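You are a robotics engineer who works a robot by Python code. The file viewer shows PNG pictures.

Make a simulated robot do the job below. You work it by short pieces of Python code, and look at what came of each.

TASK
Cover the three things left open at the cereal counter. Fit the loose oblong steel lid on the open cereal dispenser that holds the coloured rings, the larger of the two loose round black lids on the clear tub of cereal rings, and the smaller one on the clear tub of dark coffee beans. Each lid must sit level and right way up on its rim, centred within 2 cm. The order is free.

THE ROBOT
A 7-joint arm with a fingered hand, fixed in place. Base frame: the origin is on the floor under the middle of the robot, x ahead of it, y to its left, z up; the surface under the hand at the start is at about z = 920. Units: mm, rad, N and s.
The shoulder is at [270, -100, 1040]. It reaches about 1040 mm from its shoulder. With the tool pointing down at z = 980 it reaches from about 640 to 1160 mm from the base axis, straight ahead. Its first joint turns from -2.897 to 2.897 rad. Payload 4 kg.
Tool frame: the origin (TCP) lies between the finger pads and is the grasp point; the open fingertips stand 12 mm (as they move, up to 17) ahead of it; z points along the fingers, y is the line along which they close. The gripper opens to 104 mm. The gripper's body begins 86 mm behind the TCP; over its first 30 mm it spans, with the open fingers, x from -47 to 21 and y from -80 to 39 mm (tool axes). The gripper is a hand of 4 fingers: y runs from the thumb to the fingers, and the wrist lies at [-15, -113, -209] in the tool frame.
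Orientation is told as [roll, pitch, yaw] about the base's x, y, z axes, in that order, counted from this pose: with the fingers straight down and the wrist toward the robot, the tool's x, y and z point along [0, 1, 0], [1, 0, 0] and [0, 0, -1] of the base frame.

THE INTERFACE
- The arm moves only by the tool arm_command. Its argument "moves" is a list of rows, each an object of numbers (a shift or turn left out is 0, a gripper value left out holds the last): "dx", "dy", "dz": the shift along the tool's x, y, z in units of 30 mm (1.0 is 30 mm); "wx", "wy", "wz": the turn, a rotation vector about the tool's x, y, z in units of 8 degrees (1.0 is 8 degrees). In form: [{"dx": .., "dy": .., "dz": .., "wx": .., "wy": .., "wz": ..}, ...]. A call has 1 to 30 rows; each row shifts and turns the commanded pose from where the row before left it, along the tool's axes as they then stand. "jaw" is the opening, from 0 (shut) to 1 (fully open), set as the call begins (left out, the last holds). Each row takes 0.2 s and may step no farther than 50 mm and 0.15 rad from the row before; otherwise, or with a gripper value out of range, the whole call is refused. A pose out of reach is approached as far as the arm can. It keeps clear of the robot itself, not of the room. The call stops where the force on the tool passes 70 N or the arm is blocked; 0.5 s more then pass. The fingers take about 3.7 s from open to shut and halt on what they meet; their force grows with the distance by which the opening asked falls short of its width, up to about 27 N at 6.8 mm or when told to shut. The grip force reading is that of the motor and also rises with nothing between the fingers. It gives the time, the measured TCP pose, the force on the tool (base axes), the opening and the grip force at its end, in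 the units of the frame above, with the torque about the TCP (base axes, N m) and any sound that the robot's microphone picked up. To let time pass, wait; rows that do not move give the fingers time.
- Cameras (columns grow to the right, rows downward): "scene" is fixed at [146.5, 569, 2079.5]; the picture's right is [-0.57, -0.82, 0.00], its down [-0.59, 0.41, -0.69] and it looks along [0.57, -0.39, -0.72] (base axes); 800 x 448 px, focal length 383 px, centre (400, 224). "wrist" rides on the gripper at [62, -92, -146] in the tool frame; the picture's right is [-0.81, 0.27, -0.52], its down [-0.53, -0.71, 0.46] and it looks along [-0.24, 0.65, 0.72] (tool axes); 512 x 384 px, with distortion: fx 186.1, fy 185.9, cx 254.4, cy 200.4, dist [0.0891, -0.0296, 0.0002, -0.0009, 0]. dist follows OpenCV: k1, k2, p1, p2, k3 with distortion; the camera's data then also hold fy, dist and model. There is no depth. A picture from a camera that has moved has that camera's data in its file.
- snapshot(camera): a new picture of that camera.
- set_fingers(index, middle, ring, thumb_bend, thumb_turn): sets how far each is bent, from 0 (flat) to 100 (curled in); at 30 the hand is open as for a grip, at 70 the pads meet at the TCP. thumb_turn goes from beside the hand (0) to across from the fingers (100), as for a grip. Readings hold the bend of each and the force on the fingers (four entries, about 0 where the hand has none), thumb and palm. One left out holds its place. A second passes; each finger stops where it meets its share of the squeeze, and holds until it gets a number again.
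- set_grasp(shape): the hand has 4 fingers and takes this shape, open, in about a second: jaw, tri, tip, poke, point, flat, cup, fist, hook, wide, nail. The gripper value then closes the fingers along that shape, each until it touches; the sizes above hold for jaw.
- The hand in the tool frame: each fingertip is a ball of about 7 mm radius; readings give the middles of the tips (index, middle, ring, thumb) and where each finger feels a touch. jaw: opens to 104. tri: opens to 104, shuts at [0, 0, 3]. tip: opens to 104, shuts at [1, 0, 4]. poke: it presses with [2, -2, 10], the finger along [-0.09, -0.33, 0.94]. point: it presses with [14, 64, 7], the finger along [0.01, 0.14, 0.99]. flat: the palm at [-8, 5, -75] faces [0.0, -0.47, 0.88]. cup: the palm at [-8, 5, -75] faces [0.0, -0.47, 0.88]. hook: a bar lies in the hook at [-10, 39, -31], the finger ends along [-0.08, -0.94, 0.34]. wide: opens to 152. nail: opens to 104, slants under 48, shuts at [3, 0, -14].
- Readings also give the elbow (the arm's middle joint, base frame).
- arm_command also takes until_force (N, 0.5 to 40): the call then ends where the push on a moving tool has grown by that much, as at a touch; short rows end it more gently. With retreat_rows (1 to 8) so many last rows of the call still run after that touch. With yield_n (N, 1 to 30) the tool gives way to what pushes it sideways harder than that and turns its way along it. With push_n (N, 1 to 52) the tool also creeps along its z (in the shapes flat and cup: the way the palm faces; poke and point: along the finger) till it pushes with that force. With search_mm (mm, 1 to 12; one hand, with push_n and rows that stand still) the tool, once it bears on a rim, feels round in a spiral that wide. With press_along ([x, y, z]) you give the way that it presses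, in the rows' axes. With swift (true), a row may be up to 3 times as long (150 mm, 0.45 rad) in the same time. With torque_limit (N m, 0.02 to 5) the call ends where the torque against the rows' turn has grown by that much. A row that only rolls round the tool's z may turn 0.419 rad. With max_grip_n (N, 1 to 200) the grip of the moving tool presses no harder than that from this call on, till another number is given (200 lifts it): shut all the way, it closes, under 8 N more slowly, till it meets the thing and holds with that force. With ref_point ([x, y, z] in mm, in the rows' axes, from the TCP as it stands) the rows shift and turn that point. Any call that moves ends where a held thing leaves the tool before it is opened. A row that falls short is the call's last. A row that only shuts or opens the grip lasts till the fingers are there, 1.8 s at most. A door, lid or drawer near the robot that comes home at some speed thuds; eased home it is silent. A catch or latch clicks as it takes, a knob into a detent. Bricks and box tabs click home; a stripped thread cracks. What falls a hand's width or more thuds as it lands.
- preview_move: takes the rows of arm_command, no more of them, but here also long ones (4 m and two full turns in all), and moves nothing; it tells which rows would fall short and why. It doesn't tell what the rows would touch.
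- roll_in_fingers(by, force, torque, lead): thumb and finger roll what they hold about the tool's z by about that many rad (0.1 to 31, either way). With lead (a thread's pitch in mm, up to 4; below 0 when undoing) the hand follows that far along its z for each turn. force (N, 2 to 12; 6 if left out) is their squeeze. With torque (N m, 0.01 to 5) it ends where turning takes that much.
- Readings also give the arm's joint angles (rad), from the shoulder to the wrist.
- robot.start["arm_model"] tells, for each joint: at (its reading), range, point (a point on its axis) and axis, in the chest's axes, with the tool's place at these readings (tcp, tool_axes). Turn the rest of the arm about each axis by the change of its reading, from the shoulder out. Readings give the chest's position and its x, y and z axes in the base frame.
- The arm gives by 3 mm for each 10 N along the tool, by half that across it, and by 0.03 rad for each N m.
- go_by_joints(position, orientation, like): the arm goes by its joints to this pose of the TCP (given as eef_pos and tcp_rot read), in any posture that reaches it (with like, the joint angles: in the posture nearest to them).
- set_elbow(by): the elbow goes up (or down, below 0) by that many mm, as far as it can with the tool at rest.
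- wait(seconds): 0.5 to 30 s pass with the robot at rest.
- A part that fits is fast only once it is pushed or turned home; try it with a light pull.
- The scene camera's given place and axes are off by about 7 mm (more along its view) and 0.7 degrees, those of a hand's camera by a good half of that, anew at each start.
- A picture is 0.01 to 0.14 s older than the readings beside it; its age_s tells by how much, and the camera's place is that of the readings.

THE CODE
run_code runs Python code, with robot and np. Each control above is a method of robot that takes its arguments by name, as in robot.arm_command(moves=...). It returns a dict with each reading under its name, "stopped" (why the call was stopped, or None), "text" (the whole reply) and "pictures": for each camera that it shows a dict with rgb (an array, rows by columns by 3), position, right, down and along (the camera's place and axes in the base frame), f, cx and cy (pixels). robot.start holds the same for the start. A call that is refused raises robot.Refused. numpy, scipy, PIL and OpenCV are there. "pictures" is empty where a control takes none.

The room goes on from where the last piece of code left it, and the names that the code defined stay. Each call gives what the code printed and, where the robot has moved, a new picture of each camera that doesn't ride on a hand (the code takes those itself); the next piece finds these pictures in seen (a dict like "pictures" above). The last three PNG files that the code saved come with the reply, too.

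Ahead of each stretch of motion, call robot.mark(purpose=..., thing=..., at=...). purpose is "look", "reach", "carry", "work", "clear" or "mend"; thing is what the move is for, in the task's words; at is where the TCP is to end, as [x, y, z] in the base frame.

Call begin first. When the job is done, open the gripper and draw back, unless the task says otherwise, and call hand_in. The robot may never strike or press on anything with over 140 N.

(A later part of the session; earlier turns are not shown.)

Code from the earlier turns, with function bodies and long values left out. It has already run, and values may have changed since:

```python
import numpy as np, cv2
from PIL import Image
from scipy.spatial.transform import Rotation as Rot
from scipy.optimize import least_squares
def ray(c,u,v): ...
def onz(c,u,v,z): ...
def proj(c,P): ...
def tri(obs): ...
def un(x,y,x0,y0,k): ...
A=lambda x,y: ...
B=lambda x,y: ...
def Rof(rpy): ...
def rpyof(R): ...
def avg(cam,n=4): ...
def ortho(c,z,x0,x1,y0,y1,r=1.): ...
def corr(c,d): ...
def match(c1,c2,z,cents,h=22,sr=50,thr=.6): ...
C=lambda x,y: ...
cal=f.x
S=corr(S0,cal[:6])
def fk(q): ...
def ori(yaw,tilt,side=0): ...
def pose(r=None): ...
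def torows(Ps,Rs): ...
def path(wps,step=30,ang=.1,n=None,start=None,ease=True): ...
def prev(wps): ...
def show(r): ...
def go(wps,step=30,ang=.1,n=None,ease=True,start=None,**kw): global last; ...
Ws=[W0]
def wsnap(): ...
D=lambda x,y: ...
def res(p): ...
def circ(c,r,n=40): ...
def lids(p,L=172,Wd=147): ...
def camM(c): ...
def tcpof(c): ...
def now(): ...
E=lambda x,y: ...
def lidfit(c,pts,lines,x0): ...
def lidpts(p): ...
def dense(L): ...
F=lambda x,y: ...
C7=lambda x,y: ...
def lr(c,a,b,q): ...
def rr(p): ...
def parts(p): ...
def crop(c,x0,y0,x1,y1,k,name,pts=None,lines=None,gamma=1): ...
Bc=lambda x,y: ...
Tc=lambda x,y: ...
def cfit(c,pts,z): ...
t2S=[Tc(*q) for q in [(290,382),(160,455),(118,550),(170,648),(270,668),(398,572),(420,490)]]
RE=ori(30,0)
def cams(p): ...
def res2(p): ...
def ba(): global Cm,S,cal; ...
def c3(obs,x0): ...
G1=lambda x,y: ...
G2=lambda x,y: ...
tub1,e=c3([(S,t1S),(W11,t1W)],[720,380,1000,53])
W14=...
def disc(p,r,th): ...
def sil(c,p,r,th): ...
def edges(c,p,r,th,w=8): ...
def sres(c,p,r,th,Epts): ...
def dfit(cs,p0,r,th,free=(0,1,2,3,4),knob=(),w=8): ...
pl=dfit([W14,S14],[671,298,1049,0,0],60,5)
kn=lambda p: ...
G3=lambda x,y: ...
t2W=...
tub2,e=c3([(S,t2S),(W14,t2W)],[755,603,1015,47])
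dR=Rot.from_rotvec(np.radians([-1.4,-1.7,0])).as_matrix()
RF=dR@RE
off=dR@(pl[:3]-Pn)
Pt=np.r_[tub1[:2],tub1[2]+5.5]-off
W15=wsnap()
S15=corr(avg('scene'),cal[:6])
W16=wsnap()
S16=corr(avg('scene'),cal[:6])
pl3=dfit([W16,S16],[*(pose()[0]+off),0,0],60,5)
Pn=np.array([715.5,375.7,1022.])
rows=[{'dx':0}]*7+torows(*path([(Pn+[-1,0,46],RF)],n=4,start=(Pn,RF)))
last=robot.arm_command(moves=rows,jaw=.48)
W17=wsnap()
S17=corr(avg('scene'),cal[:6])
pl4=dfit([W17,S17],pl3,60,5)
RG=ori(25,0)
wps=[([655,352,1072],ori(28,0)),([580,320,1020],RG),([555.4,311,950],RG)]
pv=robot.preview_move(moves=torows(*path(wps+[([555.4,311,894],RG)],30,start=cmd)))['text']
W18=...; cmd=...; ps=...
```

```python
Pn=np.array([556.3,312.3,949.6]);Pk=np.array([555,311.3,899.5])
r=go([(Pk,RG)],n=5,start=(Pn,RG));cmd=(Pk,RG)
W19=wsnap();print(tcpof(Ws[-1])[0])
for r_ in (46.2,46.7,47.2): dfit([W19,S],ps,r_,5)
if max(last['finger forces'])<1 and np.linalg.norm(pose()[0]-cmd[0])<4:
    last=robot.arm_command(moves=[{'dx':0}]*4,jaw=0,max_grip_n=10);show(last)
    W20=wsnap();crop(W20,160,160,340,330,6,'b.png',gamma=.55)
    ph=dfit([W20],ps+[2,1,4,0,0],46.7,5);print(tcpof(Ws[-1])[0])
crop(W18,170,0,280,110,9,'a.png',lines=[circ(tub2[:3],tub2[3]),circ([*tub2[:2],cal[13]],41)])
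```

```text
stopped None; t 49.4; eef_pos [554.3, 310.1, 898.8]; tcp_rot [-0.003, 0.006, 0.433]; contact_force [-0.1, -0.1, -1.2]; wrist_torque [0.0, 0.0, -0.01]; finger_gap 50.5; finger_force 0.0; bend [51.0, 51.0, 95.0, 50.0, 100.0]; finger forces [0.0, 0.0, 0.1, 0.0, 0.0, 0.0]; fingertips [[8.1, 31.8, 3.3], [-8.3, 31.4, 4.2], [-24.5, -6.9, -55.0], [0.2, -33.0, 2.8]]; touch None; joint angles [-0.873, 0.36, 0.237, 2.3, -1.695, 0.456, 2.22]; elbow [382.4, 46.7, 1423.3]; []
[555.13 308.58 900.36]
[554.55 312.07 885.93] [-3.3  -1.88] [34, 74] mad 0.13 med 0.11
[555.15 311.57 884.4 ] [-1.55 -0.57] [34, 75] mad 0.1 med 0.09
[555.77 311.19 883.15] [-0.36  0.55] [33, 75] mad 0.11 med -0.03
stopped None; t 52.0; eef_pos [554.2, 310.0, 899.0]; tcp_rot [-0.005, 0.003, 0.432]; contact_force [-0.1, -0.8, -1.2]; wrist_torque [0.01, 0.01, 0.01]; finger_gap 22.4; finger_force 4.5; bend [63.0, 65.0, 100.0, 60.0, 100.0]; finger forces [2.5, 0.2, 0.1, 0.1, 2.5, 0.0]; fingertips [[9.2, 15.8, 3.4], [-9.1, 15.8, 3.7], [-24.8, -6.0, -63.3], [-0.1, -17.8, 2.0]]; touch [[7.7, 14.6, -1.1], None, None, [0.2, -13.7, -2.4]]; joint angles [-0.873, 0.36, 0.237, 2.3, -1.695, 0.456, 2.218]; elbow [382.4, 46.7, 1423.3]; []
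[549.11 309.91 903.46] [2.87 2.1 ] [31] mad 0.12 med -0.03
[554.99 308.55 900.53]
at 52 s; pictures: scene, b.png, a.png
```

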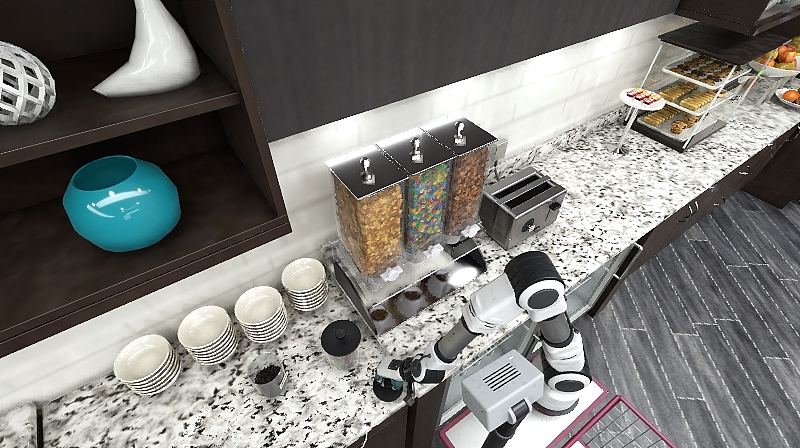

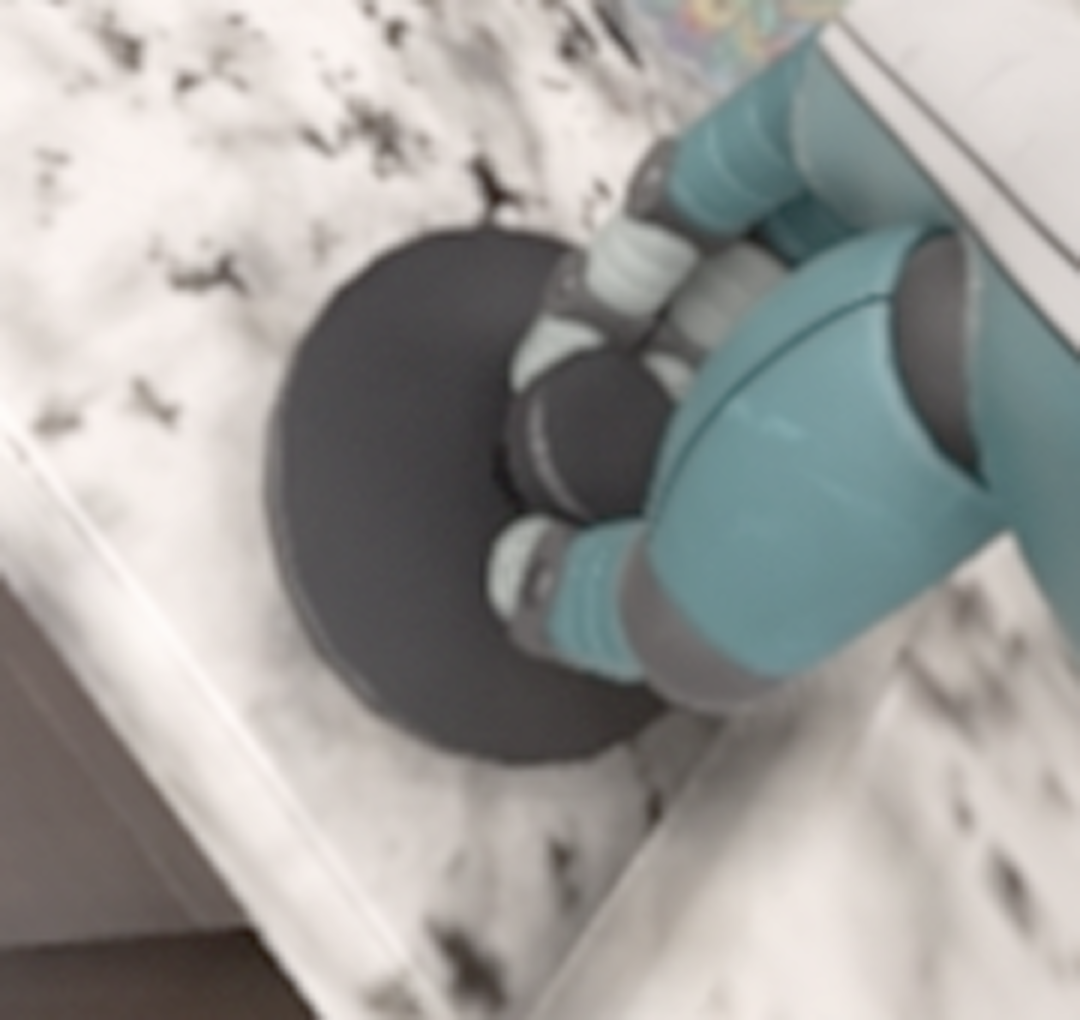

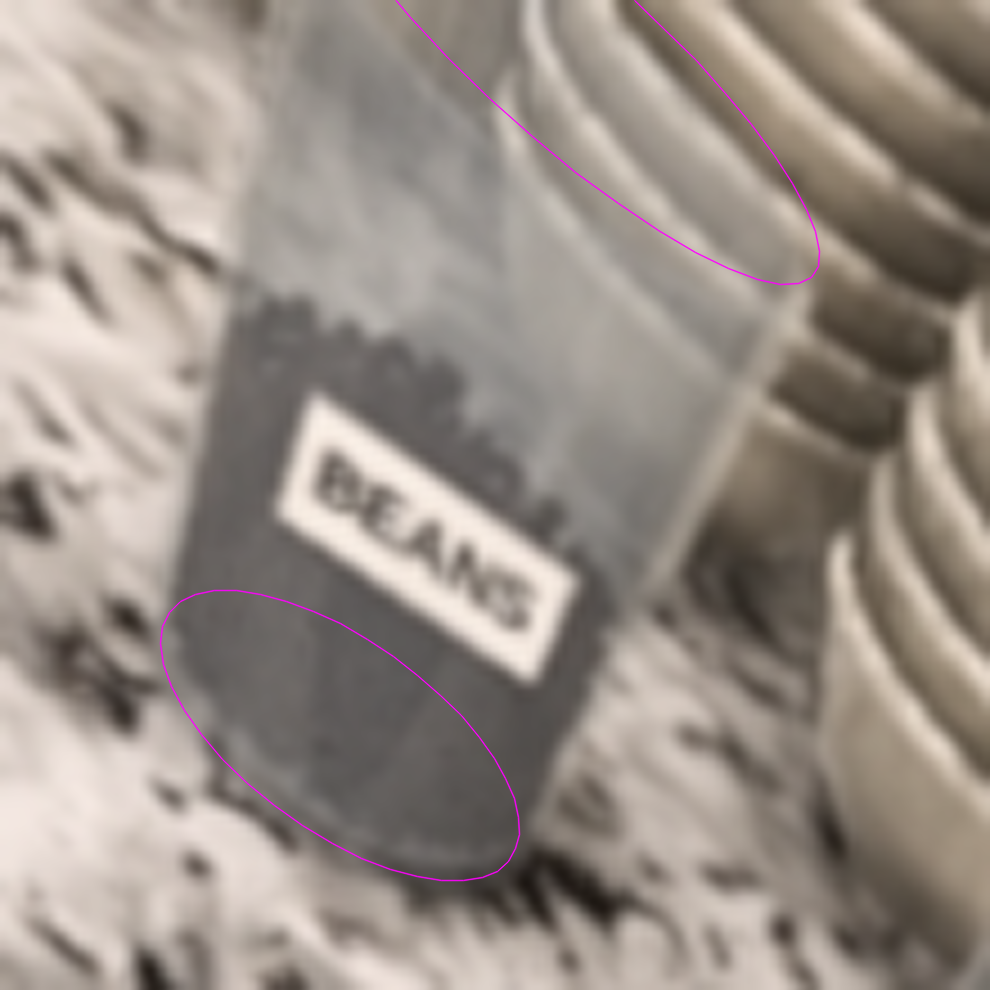

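```python
RH=ori(40,0)
wps=[([557,320,945],RG),([588,410,1030],ori(31,0)),([692,538,1058],RH)]
rows=[{'dx':0}]*2+torows(*path(wps,28,start=cmd))
pv=robot.preview_move(moves=torows(*path(wps+[([758,598,1040],RH),([758,598,1010],RH)],28,start=cmd)))['text'];print(pv)
if pv.startswith('every'):
    robot.mark(purpose='carry',thing='smaller round black lid',at=[758,598,1017])
    last=robot.arm_command(moves=rows);show(last);cmd=(np.array(wps[-1][0],float),RH)
    W21=wsnap();S21=corr(avg('scene'),cal[:6]);print(tcpof(Ws[-1])[0],len(Ws)-1)
    ph=dfit([W21,S21],[*(cmd[0]+[2,2,-12]),0,0],47.2,5,w=10)
    crop(W21,130,110,340,320,6,'a.png',lines=[circ(tub2[:3],tub2[3])]+disc(ph,47.2,5)+[kn(ph)],gamma=.8);crop(S21,225,310,345,420,9,'b.png',lines=disc(ph,47.2,5)+[circ(tub2[:3],tub2[3])],gamma=.7)
    crop(W21,170,130,290,250,9,'c.png',gamma=1.1)
```

```text
every row is in reach
fingertips at the last pose, as now bent (base frame): [[765.0, 614.0, 1006.0], [775.0, 599.0, 1007.0], [769.0, 574.0, 1073.0], [744.0, 585.0, 1008.0]]
stopped None; t 56.0; eef_pos [690.9, 538.9, 1056.7]; tcp_rot [0.0, -0.001, 0.691]; contact_force [0.6, 0.7, -0.9]; wrist_torque [-0.05, -0.02, -0.01]; finger_gap 22.4; finger_force 4.5; bend [64.0, 65.0, 100.0, 60.0, 100.0]; finger forces [2.6, 0.3, 0.0, 0.0, 2.3, 0.0]; fingertips [[9.2, 15.8, 3.4], [-9.1, 15.8, 3.7], [-24.5, -5.5, -63.0], [-0.1, -17.8, 2.0]]; touch [[7.2, 13.8, -2.2], None, None, [0.4, -14.6, -2.9]]; joint angles [-0.705, 0.684, 0.541, 1.286, -0.834, 0.752, 0.829]; elbow [483.9, 108.0, 1348.7]; []
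[ 691.87  535.89 1057.74] 21
[ 693.85  540.32 1046.54] [ 1.55 -3.46] [36, 17] mad 0.21 med 0.16
at 56 s; pictures: scene, a.png, b.png, c.png
```

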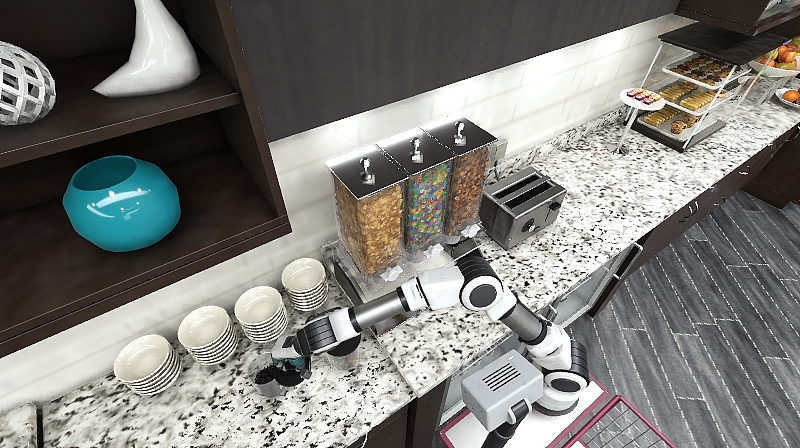

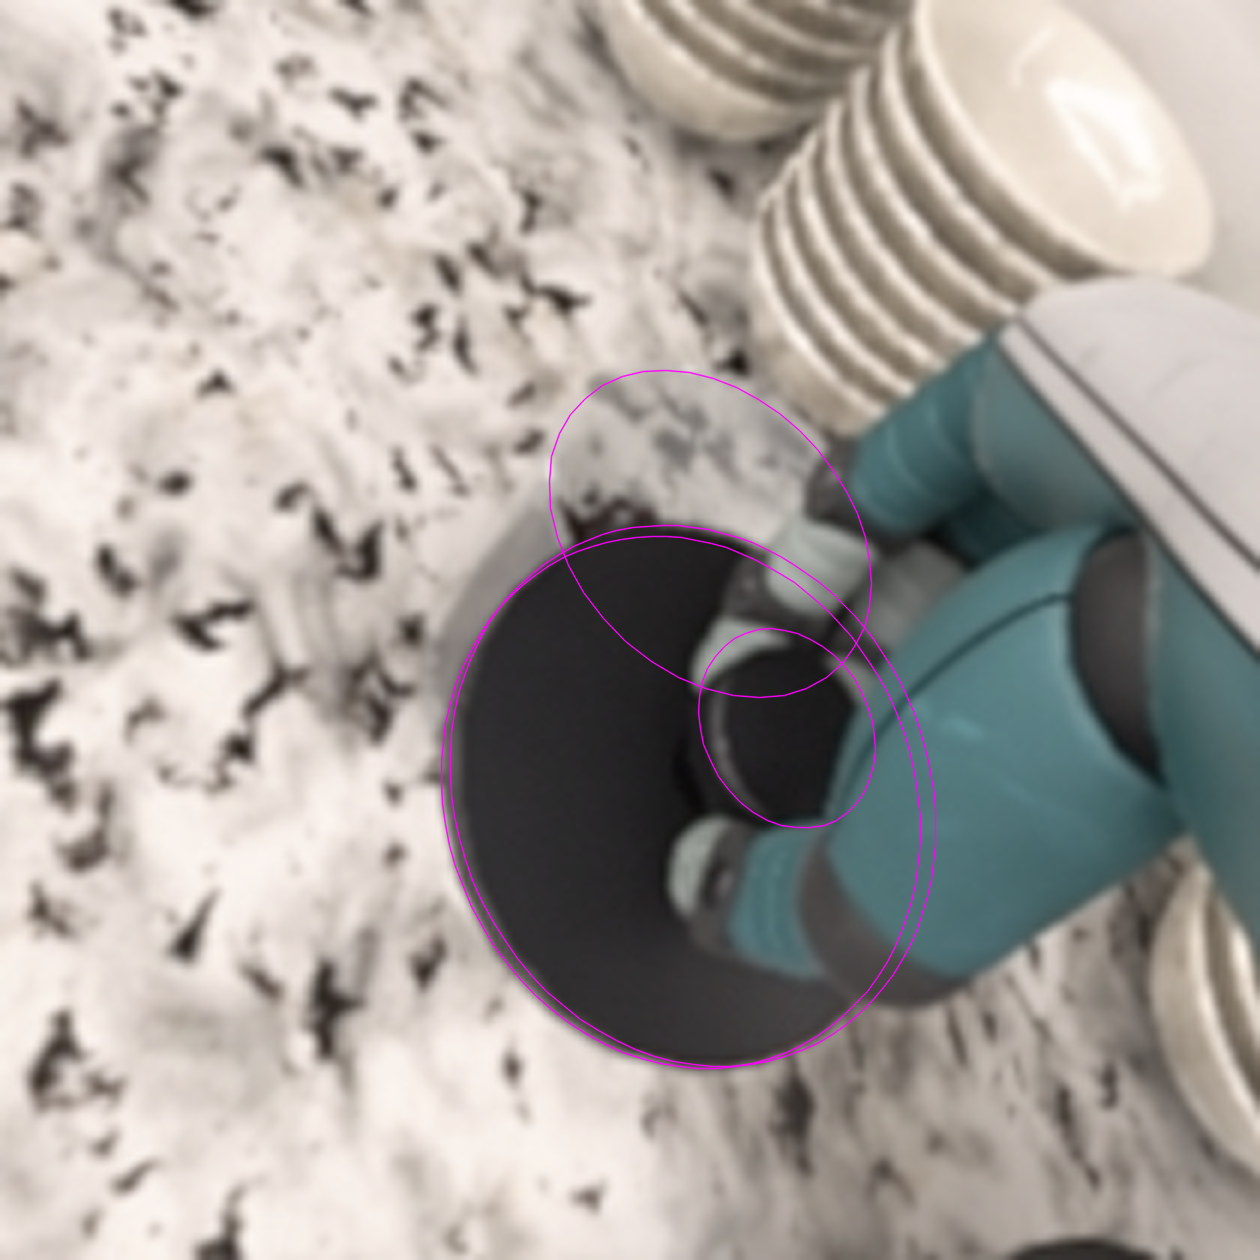

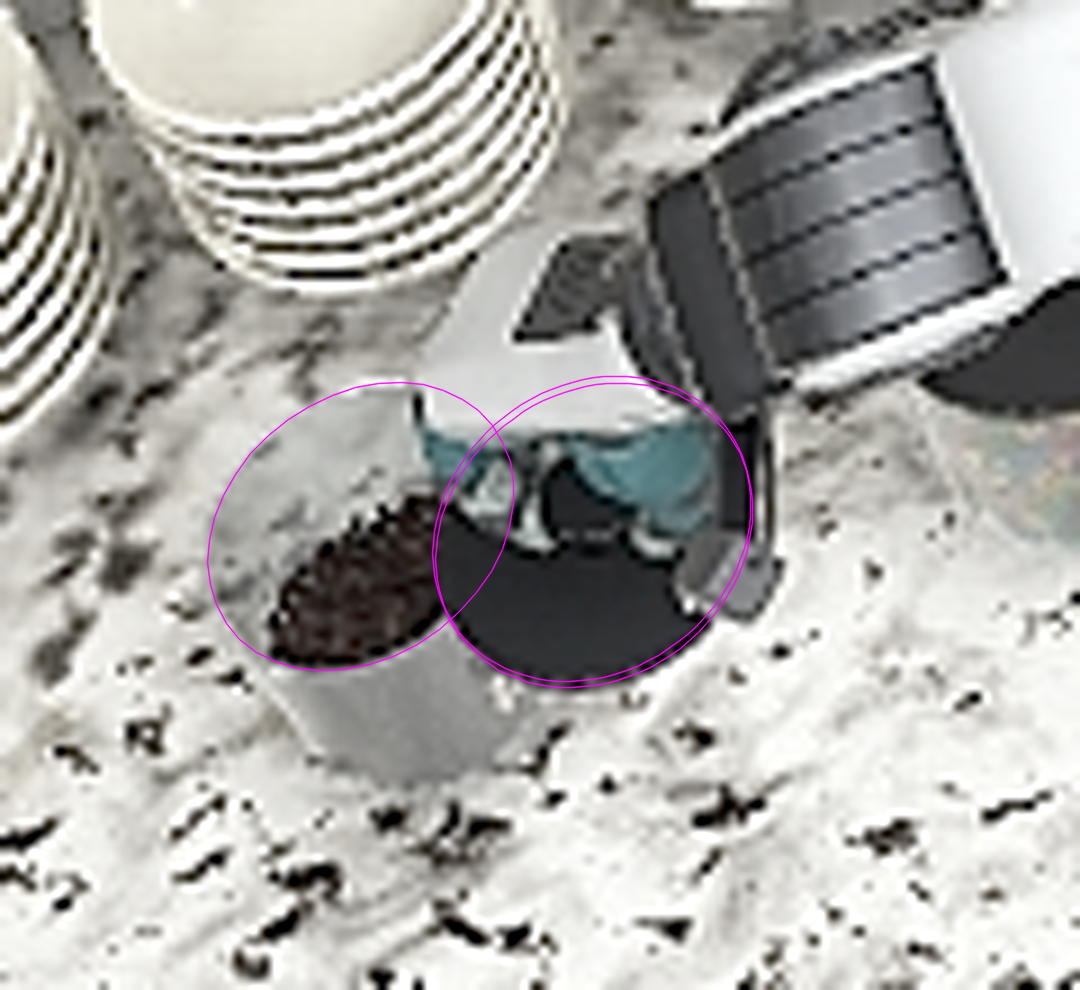

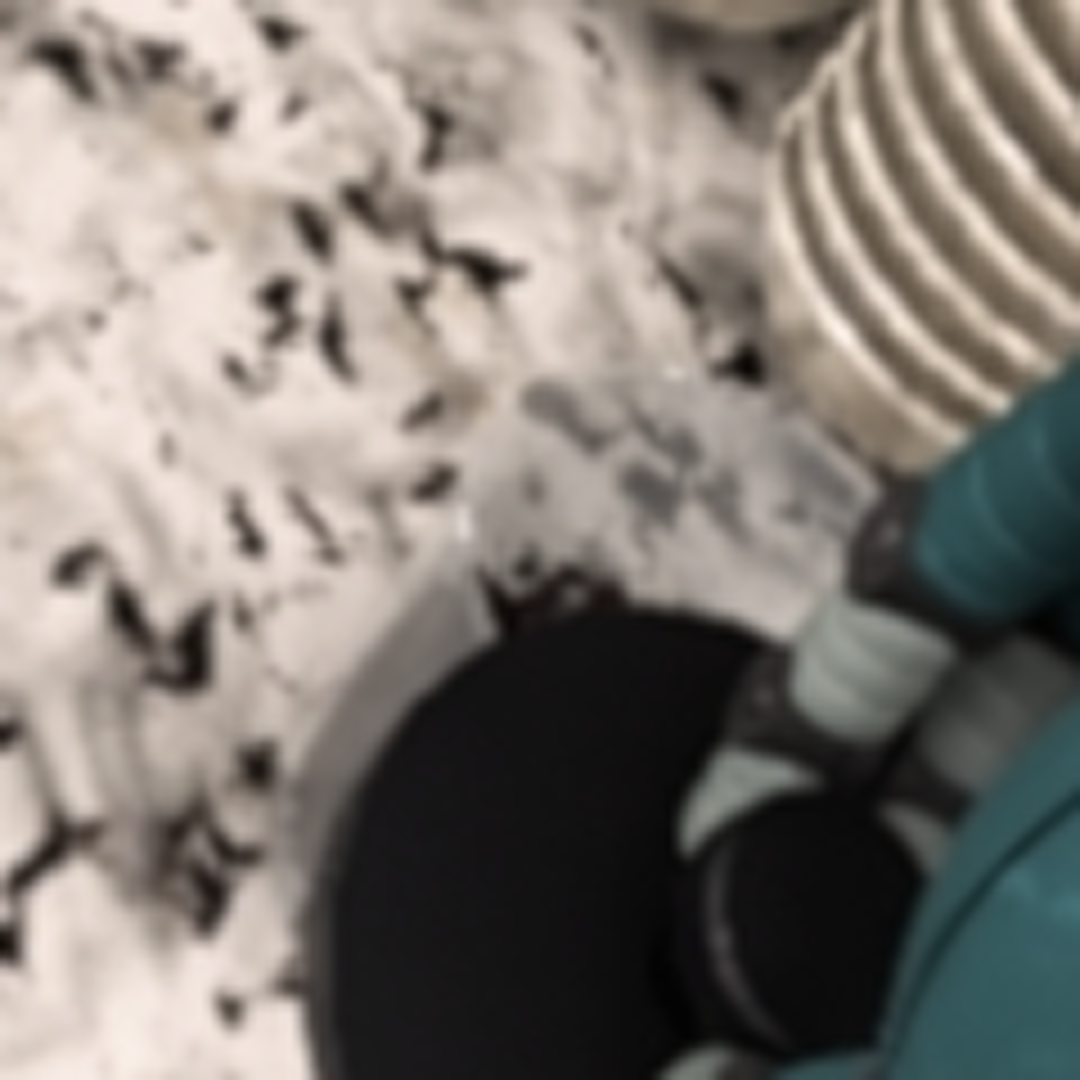

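```python
def register(c,cents,z):
    M=match(c,S,z,cents,h=22,sr=10,thr=.88)
    def r(d):
        k=corr(c,d);return np.r_[np.concatenate([(onz(k,*a,z)-onz(S,*b,z))[:2]/.8 for a,b,_ in M]),d[:3]/.006,d[3:]/2]
    f=least_squares(r,np.zeros(6),loss='cauchy',x_scale=[.005]*3+[2]*3);print(len(M),f.x*[1e3,1e3,1e3,1,1,1],np.median(abs(f.fun)).round(2));return corr(c,f.x)
grid=[(x,y) for x in range(520,830,40) for y in range(400,900,45) if not(x>680 and 530<y<690) and not (x>640 and y<470)]
V21=register(W21,grid,cal[13]);V17=register(W17,grid,cal[13]);V14=register(W14,grid,cal[13]);V16=register(W16,grid,cal[13]);V19=register(W19,grid,cal[13]);V18=register(W18,grid,cal[13])
for r_ in (47.2,47.7): dfit([V19,V18,S],ps,r_,5)
G4=lambda x,y:un(x,y,170,130,9)
t2V=[G4(*q) for q in [(465,520),(492,620),(672,375),(520,395),(590,368),(780,410),(865,480)]]
tub2b,e=c3([(S,t2S),(V14,t2W),(V21,t2V)],tub2);print('tub2',tub2b,e)
ph=dfit([V21,S21],ph,47.3,5);dfit([V21],ph,47.3,5);dfit([V21,S21],[*ph[:3],0,0],47.3,5,free=(0,1,2))
ims=[]
for c,pp in ((V19,dfit([V19,S],[*ps[:3],0,0],47.3,5,free=(0,1,2))),(V21,ph)):
    crop(c,190,185,300,305,7,'t.png',lines=disc(pp,47.3,5)+[kn(pp)],gamma=.45);ims.append(np.array(Image.open('t.png')))
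Image.fromarray(np.hstack(ims)).save('a.png')
ims=[]
for c,b in ((V21,(205,155,285,235)),(V17,(122,72,202,152)),(V16,(126,45,216,125))):
    crop(c,*b,7,'t.png',lines=[circ(tub2b[:3],tub2b[3])]);ims.append(np.array(Image.open('t.png')))
Image.fromarray(np.hstack(ims)).save('b.png')
crop(S,240,345,295,400,16,'c.png',lines=[circ(tub2b[:3],tub2b[3]),circ([*tub2b[:2],cal[13]],41)])
import os;os.remove('t.png')
```

```text
29 [-0.22 -0.43 -1.35 -0.65  0.81 -0.47] 0.2
33 [ 3.67  1.34 -3.12  0.31  1.1  -0.63] 0.21
34 [ 2.82  1.12 -4.27  0.12  0.94  0.22] 0.2
29 [ 2.9  -0.41 -3.66  0.69  1.43 -1.08] 0.2
27 [ 1.46  2.45 -2.45  0.19  0.69 -2.62] 0.18
31 [ 2.9   3.94 -1.36  0.26  0.44 -1.9 ] 0.21
[556.14 310.69 881.16] [ 0.96 -0.34] [33, 54, 75] mad 0.11 med -0.02
[556.99 310.39 879.65] [1.45 0.37] [33, 54, 74] mad 0.11 med -0.08
tub2 [760.96 600.32 999.15  47.69] 1.25
[ 693.02  539.76 1045.91] [ 1.96 -2.82] [36, 16] mad 0.22 med 0.09
[ 692.94  539.77 1045.82] [ 2.96 -1.43] [36] mad 0.1 med -0.05
[ 691.11  540.29 1048.8 ] [0. 0.] [33, 17] mad 0.23 med 0.12
[556.29 310.75 881.49] [0. 0.] [33, 74] mad 0.1 med -0.08
at 56 s; pictures: a.png, b.png, c.png
```

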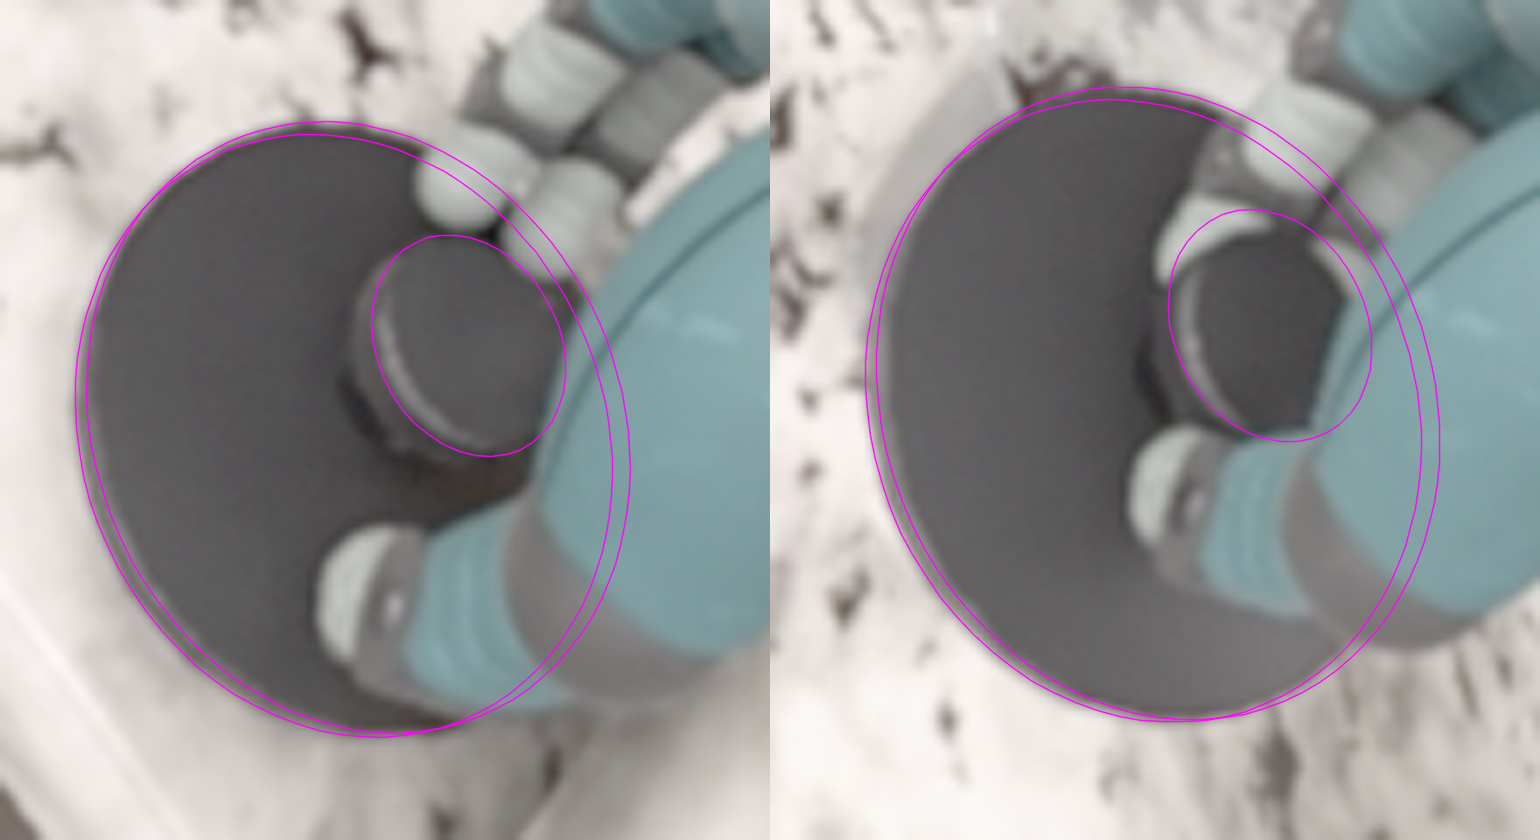

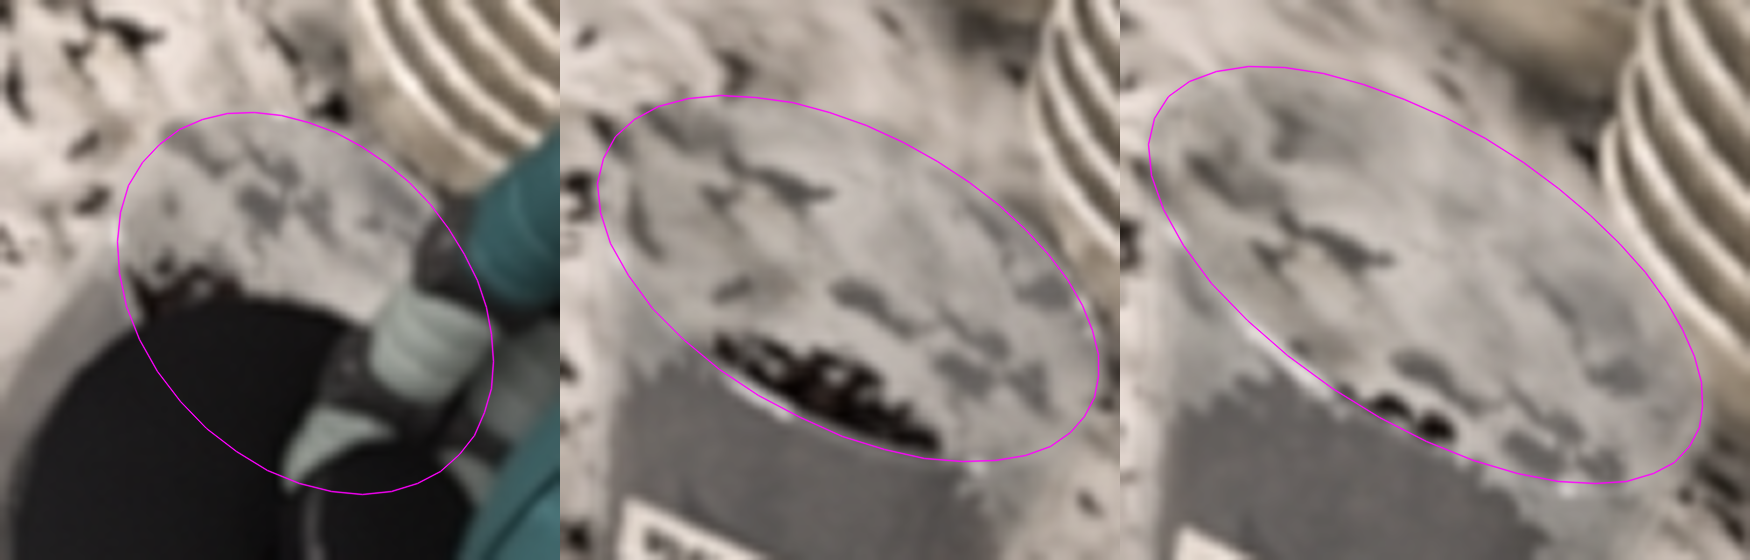

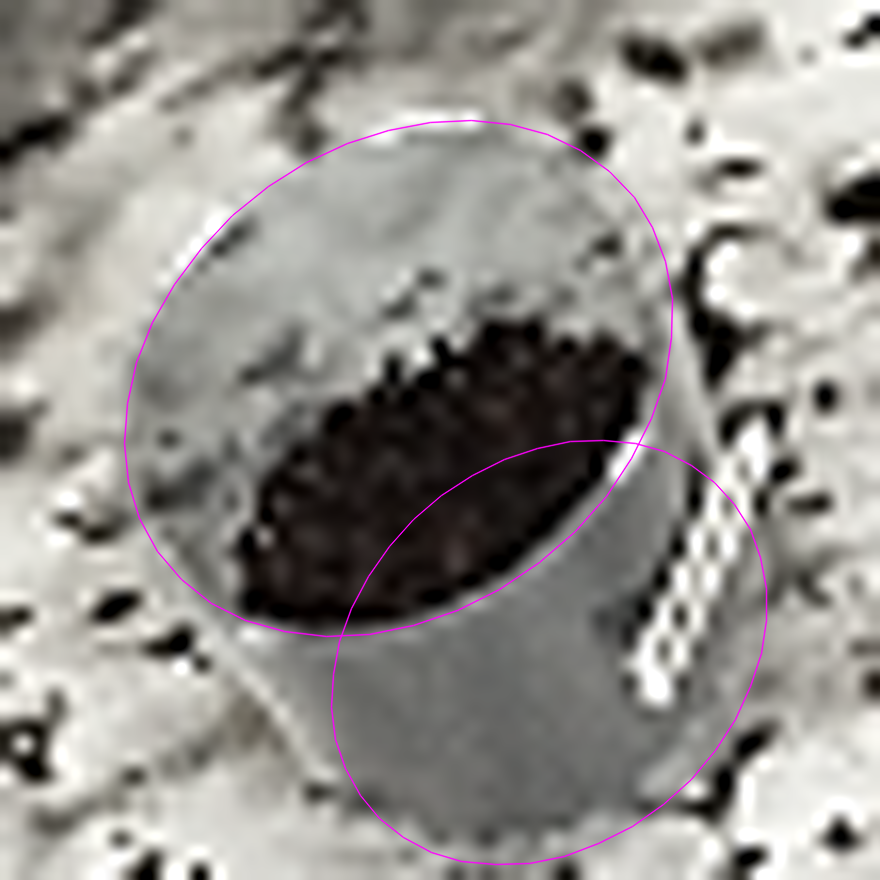

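```python
kpx=proj(V21,kn(ph)[:-1].mean(0))[0]+[.6,2.0]
ph2=dfit([V21,S21],ph,47.3,5,knob=[(V21,kpx)]*3)
tl=np.clip(ph2[3:],-.04,.04)
dR=Rot.from_rotvec([-tl[0],-tl[1],0]).as_matrix();RI=dR@RH
Pn=np.array([691.5,537.5,1057.3]);off=dR@(ph2[:3]-Pn);T2=np.array([760.8,600.3,1000.])
Pt=T2+[0,0,5]-off;print(off,Pt)
robot.mark(purpose='carry',thing='smaller round black lid',at=[float(v) for v in Pt.round()])
r=go([(Pt+[-14,-13,30],RI),(Pt+[0,0,12],RI)],20,start=(Pn,RH));cmd=(Pt+[0,0,12],RI)
W22=wsnap();S22=corr(avg('scene'),cal[:6]);print(tcpof(Ws[-1])[0]);V22=register(W22,grid,cal[13])
ph3=dfit([V22,S22],[*(cmd[0]+off),0,0],47.3,5,knob=[(V22,kpx)]*3)
crop(V22,160,170,320,320,7,'a.png',lines=[circ(T2,47.5),circ([*T2[:2],cal[13]],41)],gamma=.8);crop(S22,235,335,305,405,14,'b.png',lines=disc(ph3,47.3,5)[1:]+[circ(T2,47.5)],gamma=.7)
```

```text
[ 693.7   539.67 1043.86] [ 5.61 -1.51] [36, 15] mad 0.27 med 0.1
[  1.84   1.63 -13.57] [ 758.96  598.67 1018.57]
stopped None; t 57.9; eef_pos [760.9, 600.0, 1031.6]; tcp_rot [-0.014, 0.043, 0.692]; contact_force [-0.3, 0.1, -0.2]; wrist_torque [0.03, 0.01, 0.02]; finger_gap 22.4; finger_force 4.5; bend [64.0, 65.0, 100.0, 60.0, 100.0]; finger forces [2.6, 0.3, 0.0, 0.0, 2.4, 0.1]; fingertips [[9.2, 15.8, 3.4], [-9.1, 15.8, 3.7], [-24.5, -5.5, -63.0], [-0.1, -17.8, 2.0]]; touch [[6.8, 13.9, -2.1], None, None, [0.4, -14.9, -2.6]]; joint angles [-0.798, 1.002, 0.557, 0.728, -0.791, 0.974, 0.572]; elbow [516.4, 183.3, 1241.2]; []
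[ 761.52  598.19 1031.13]
23 [-0.18 -1.31 -1.55 -0.08  1.94 -2.18] 0.18
[ 761.9   599.73 1018.44] [ 3.16 -0.39] [35, 36] mad 0.15 med 0.0
at 58 s; pictures: scene, a.png, b.png
```

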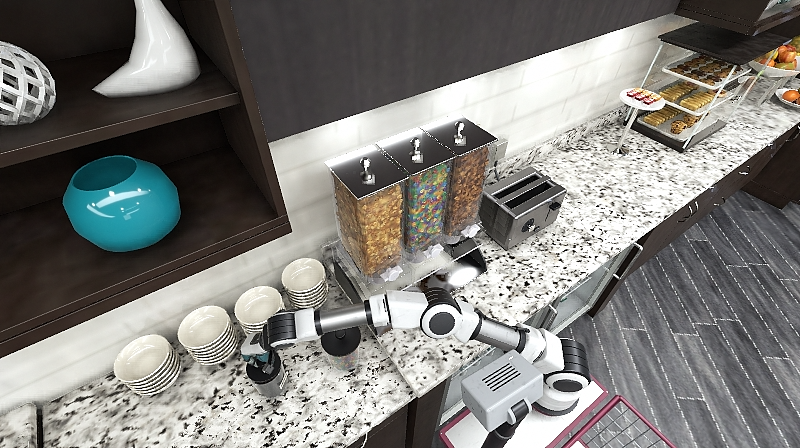

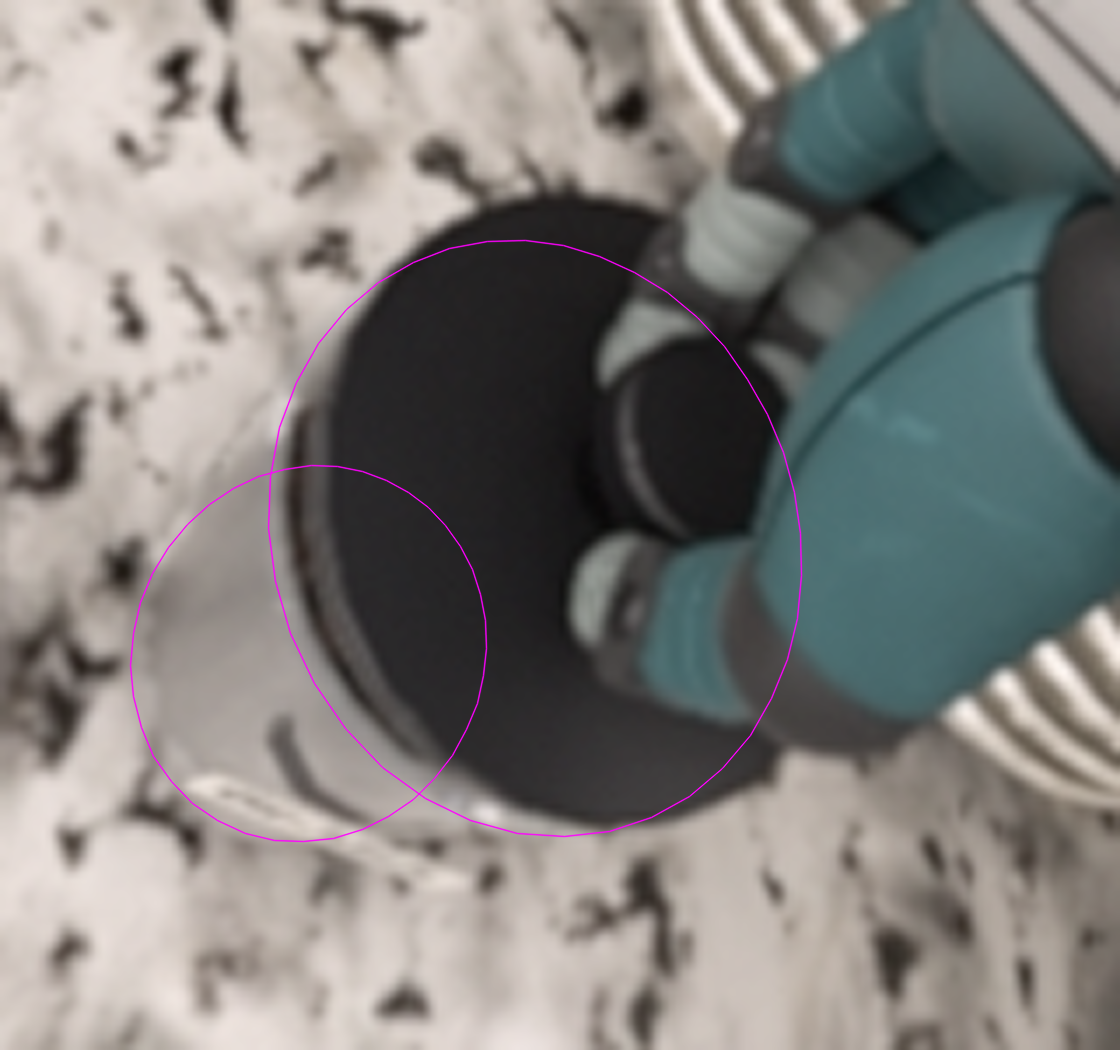

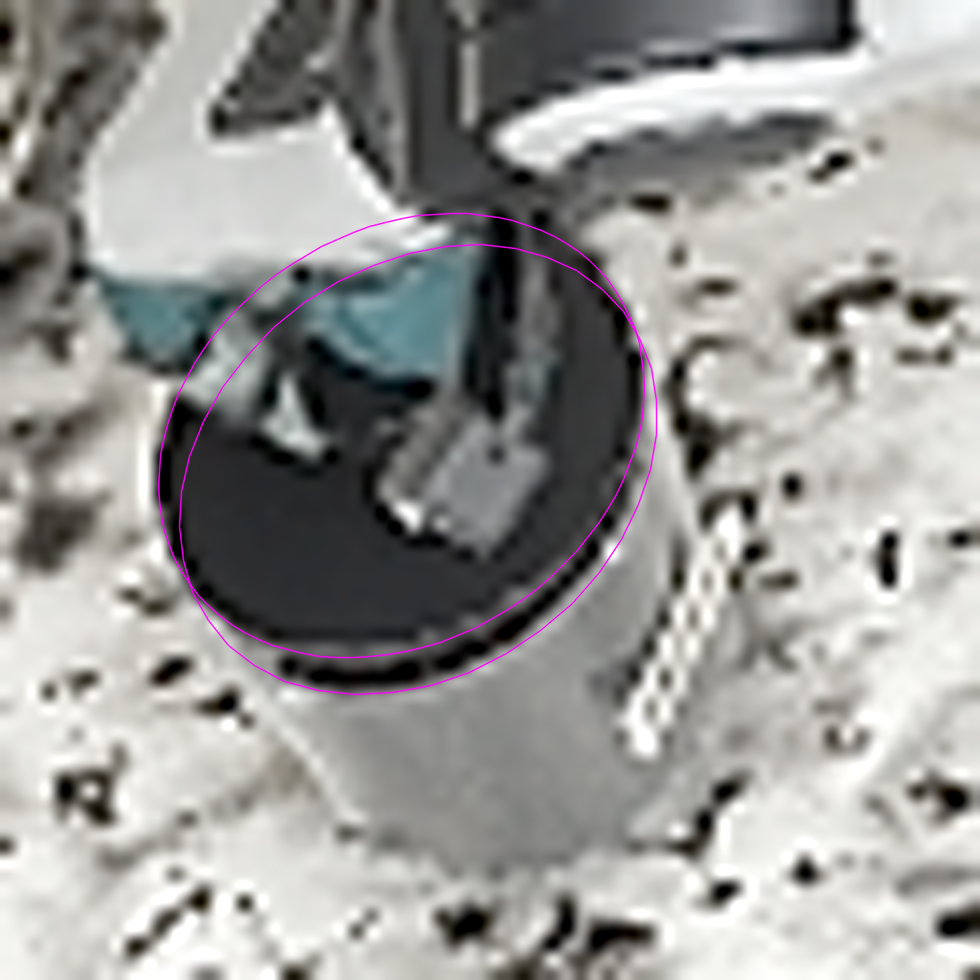

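```python
RJ=Rot.from_rotvec(np.radians([-1.2,0,0])).as_matrix()@RI
r=go([(cmd[0]+[-1,.7,-8],RJ),(cmd[0]+[-1,.7,-20],RJ)],2.5,start=cmd,ease=False,until_force=2.5)
W23=wsnap();S23=corr(avg('scene'),cal[:6]);print(tcpof(Ws[-1])[0]);V23=register(W23,grid,cal[13])
ph4=dfit([V23,S23],[*(pose()[0]+off),0,0],47.3,5)
crop(V23,160,170,320,320,7,'a.png',lines=[circ(T2,47.5)],gamma=.8);crop(S23,235,335,305,405,14,'b.png',lines=[circ(T2,47.5)],gamma=.7)
```

```text
stopped stopped in row 9: the force on the tool changed by as much as was asked; the commanded pose now lies on the row's line, as far along as the tool got; t 60.4; eef_pos [758.8, 600.2, 1013.6]; tcp_rot [-0.035, 0.058, 0.691]; contact_force [0.5, 0.3, 0.5]; wrist_torque [-0.04, 0.03, -0.01]; finger_gap 19.9; finger_force 5.7; bend [65.0, 66.0, 100.0, 61.0, 100.0]; finger forces [4.0, 0.5, 0.0, 0.0, 3.5, 0.1]; fingertips [[8.5, 14.1, 3.4], [-9.0, 13.2, 2.9], [-24.3, -3.4, -64.8], [-0.1, -17.8, 2.0]]; touch [[8.5, 13.5, -2.3], [-5.3, 8.3, 3.7], None, [0.4, -14.9, -5.5]]; joint angles [-0.808, 1.018, 0.539, 0.737, -0.798, 0.972, 0.581]; elbow [515.4, 188.0, 1232.2]; []
[ 758.2   597.42 1013.57]
22 [ 2.16 -0.38 -1.57 -0.05  1.55 -1.35] 0.19
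[ 758.76  598.41 1002.08] [-2.11 -0.18] [47, 37] mad 0.16 med 0.03
at 60 s; pictures: scene, a.png, b.png
```

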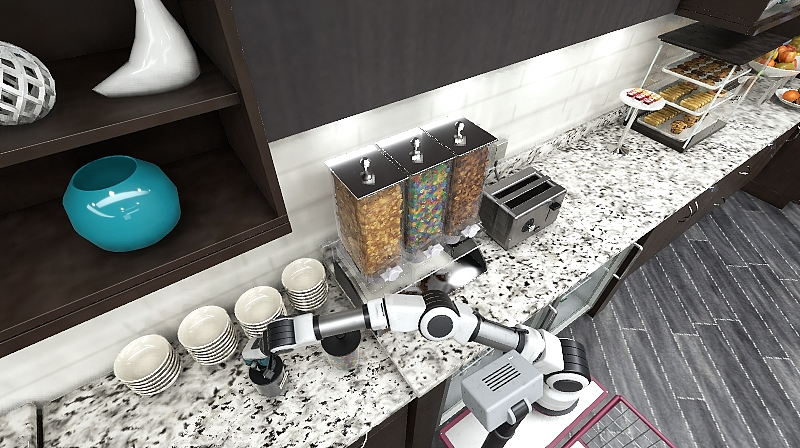

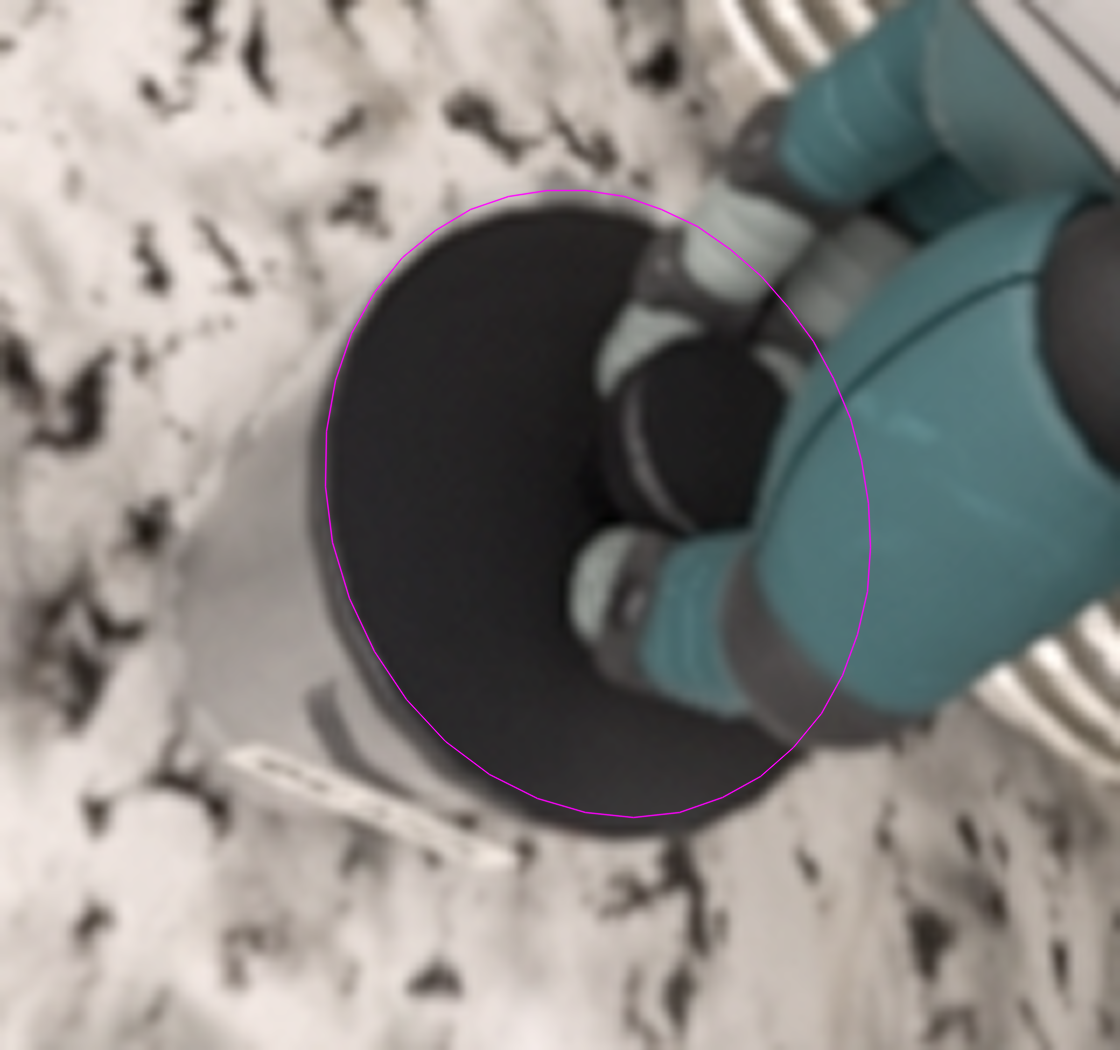

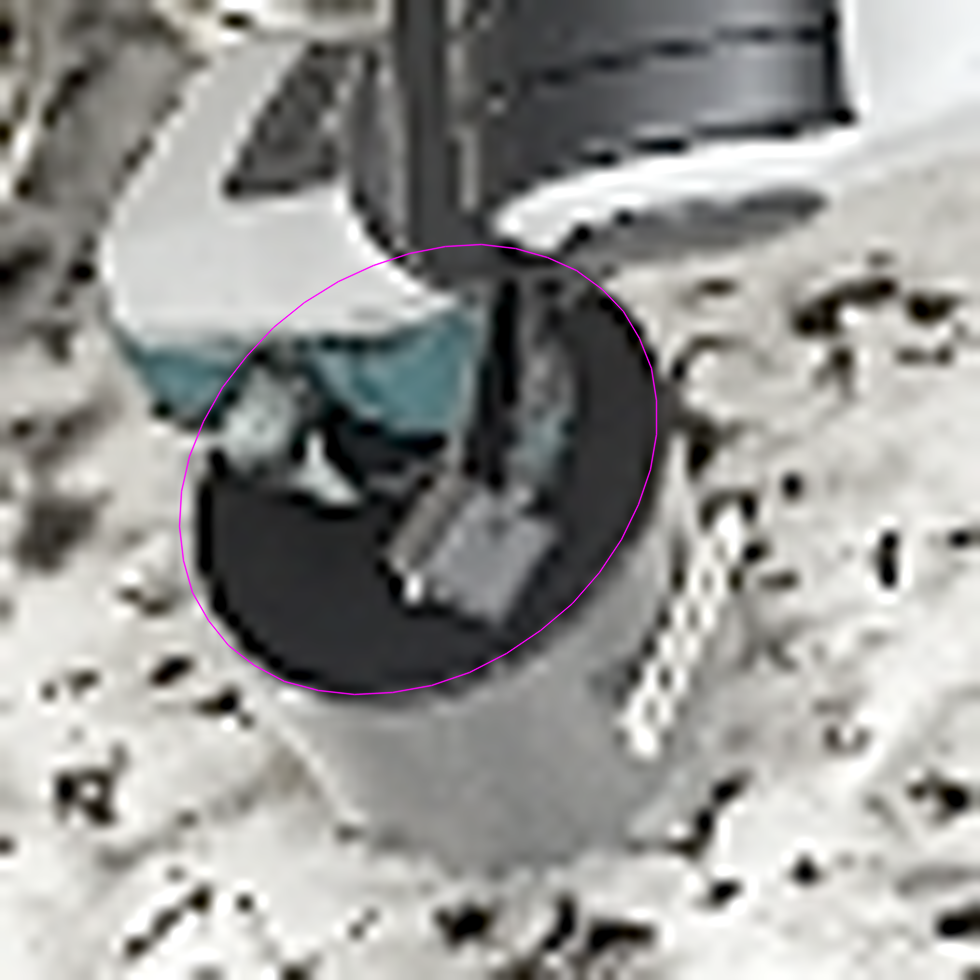

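```python
Pn=np.array([758.5,599,1013.6])
robot.mark(purpose='clear',thing='smaller round black lid',at=[755,596,1062])
rows=[{'dx':0},{'dz':-.03}]+[{'dx':0}]*5+torows(*path([(Pn+[-3,-3,48],RJ)],n=4,start=(Pn,RJ)))
pv=robot.preview_move(moves=rows)['text'];print(pv)
if pv.startswith('every'):
    last=robot.arm_command(moves=rows,jaw=.52);show(last);cmd=(Pn+[-3,-3,49],RJ)
    W24=wsnap();S24=corr(avg('scene'),cal[:6]);V24=register(W24,grid,cal[13]);ph5=dfit([V24,S24],ph4,47.3,5)
    lv=dfit([V24,S24],[*ph5[:3],0,0],47.3,5,free=(0,1,2))
    crop(V24,150,190,290,330,8,'a.png',lines=[circ(T2,47.5),kn(lv)],gamma=.6);crop(S24,235,335,305,405,14,'b.png',gamma=.7)
```

```text
every row is in reach
fingertips at the last pose, as now bent (base frame): [[760.0, 612.0, 1057.0], [771.0, 597.0, 1059.0], [770.0, 578.0, 1128.0], [741.0, 584.0, 1062.0]]
stopped None; t 64.1; eef_pos [754.9, 596.7, 1063.7]; tcp_rot [-0.035, 0.058, 0.691]; contact_force [-0.5, 0.7, 0.5]; wrist_torque [-0.03, -0.02, -0.03]; finger_gap 53.9; finger_force 0.0; bend [49.0, 50.0, 95.0, 50.0, 100.0]; finger forces [0.0, 0.0, 0.1, 0.1, 0.0, 0.1]; fingertips [[8.1, 34.0, 4.4], [-8.8, 33.6, 3.7], [-24.6, -7.8, -56.0], [-0.2, -35.1, 2.7]]; touch None; joint angles [-0.831, 1.004, 0.552, 0.625, -0.766, 1.077, 0.515]; elbow [506.6, 191.4, 1239.7]; []
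25 [ 0.47  0.22 -1.7   0.34  1.5  -0.77] 0.15
[ 759.09  598.76 1000.67] [0.49 1.79] [63, 41] mad 0.1 med 0.07
[759.51 598.89 999.14] [0. 0.] [65, 39] mad 0.11 med -0.08
at 64 s; pictures: scene, a.png, b.png
```

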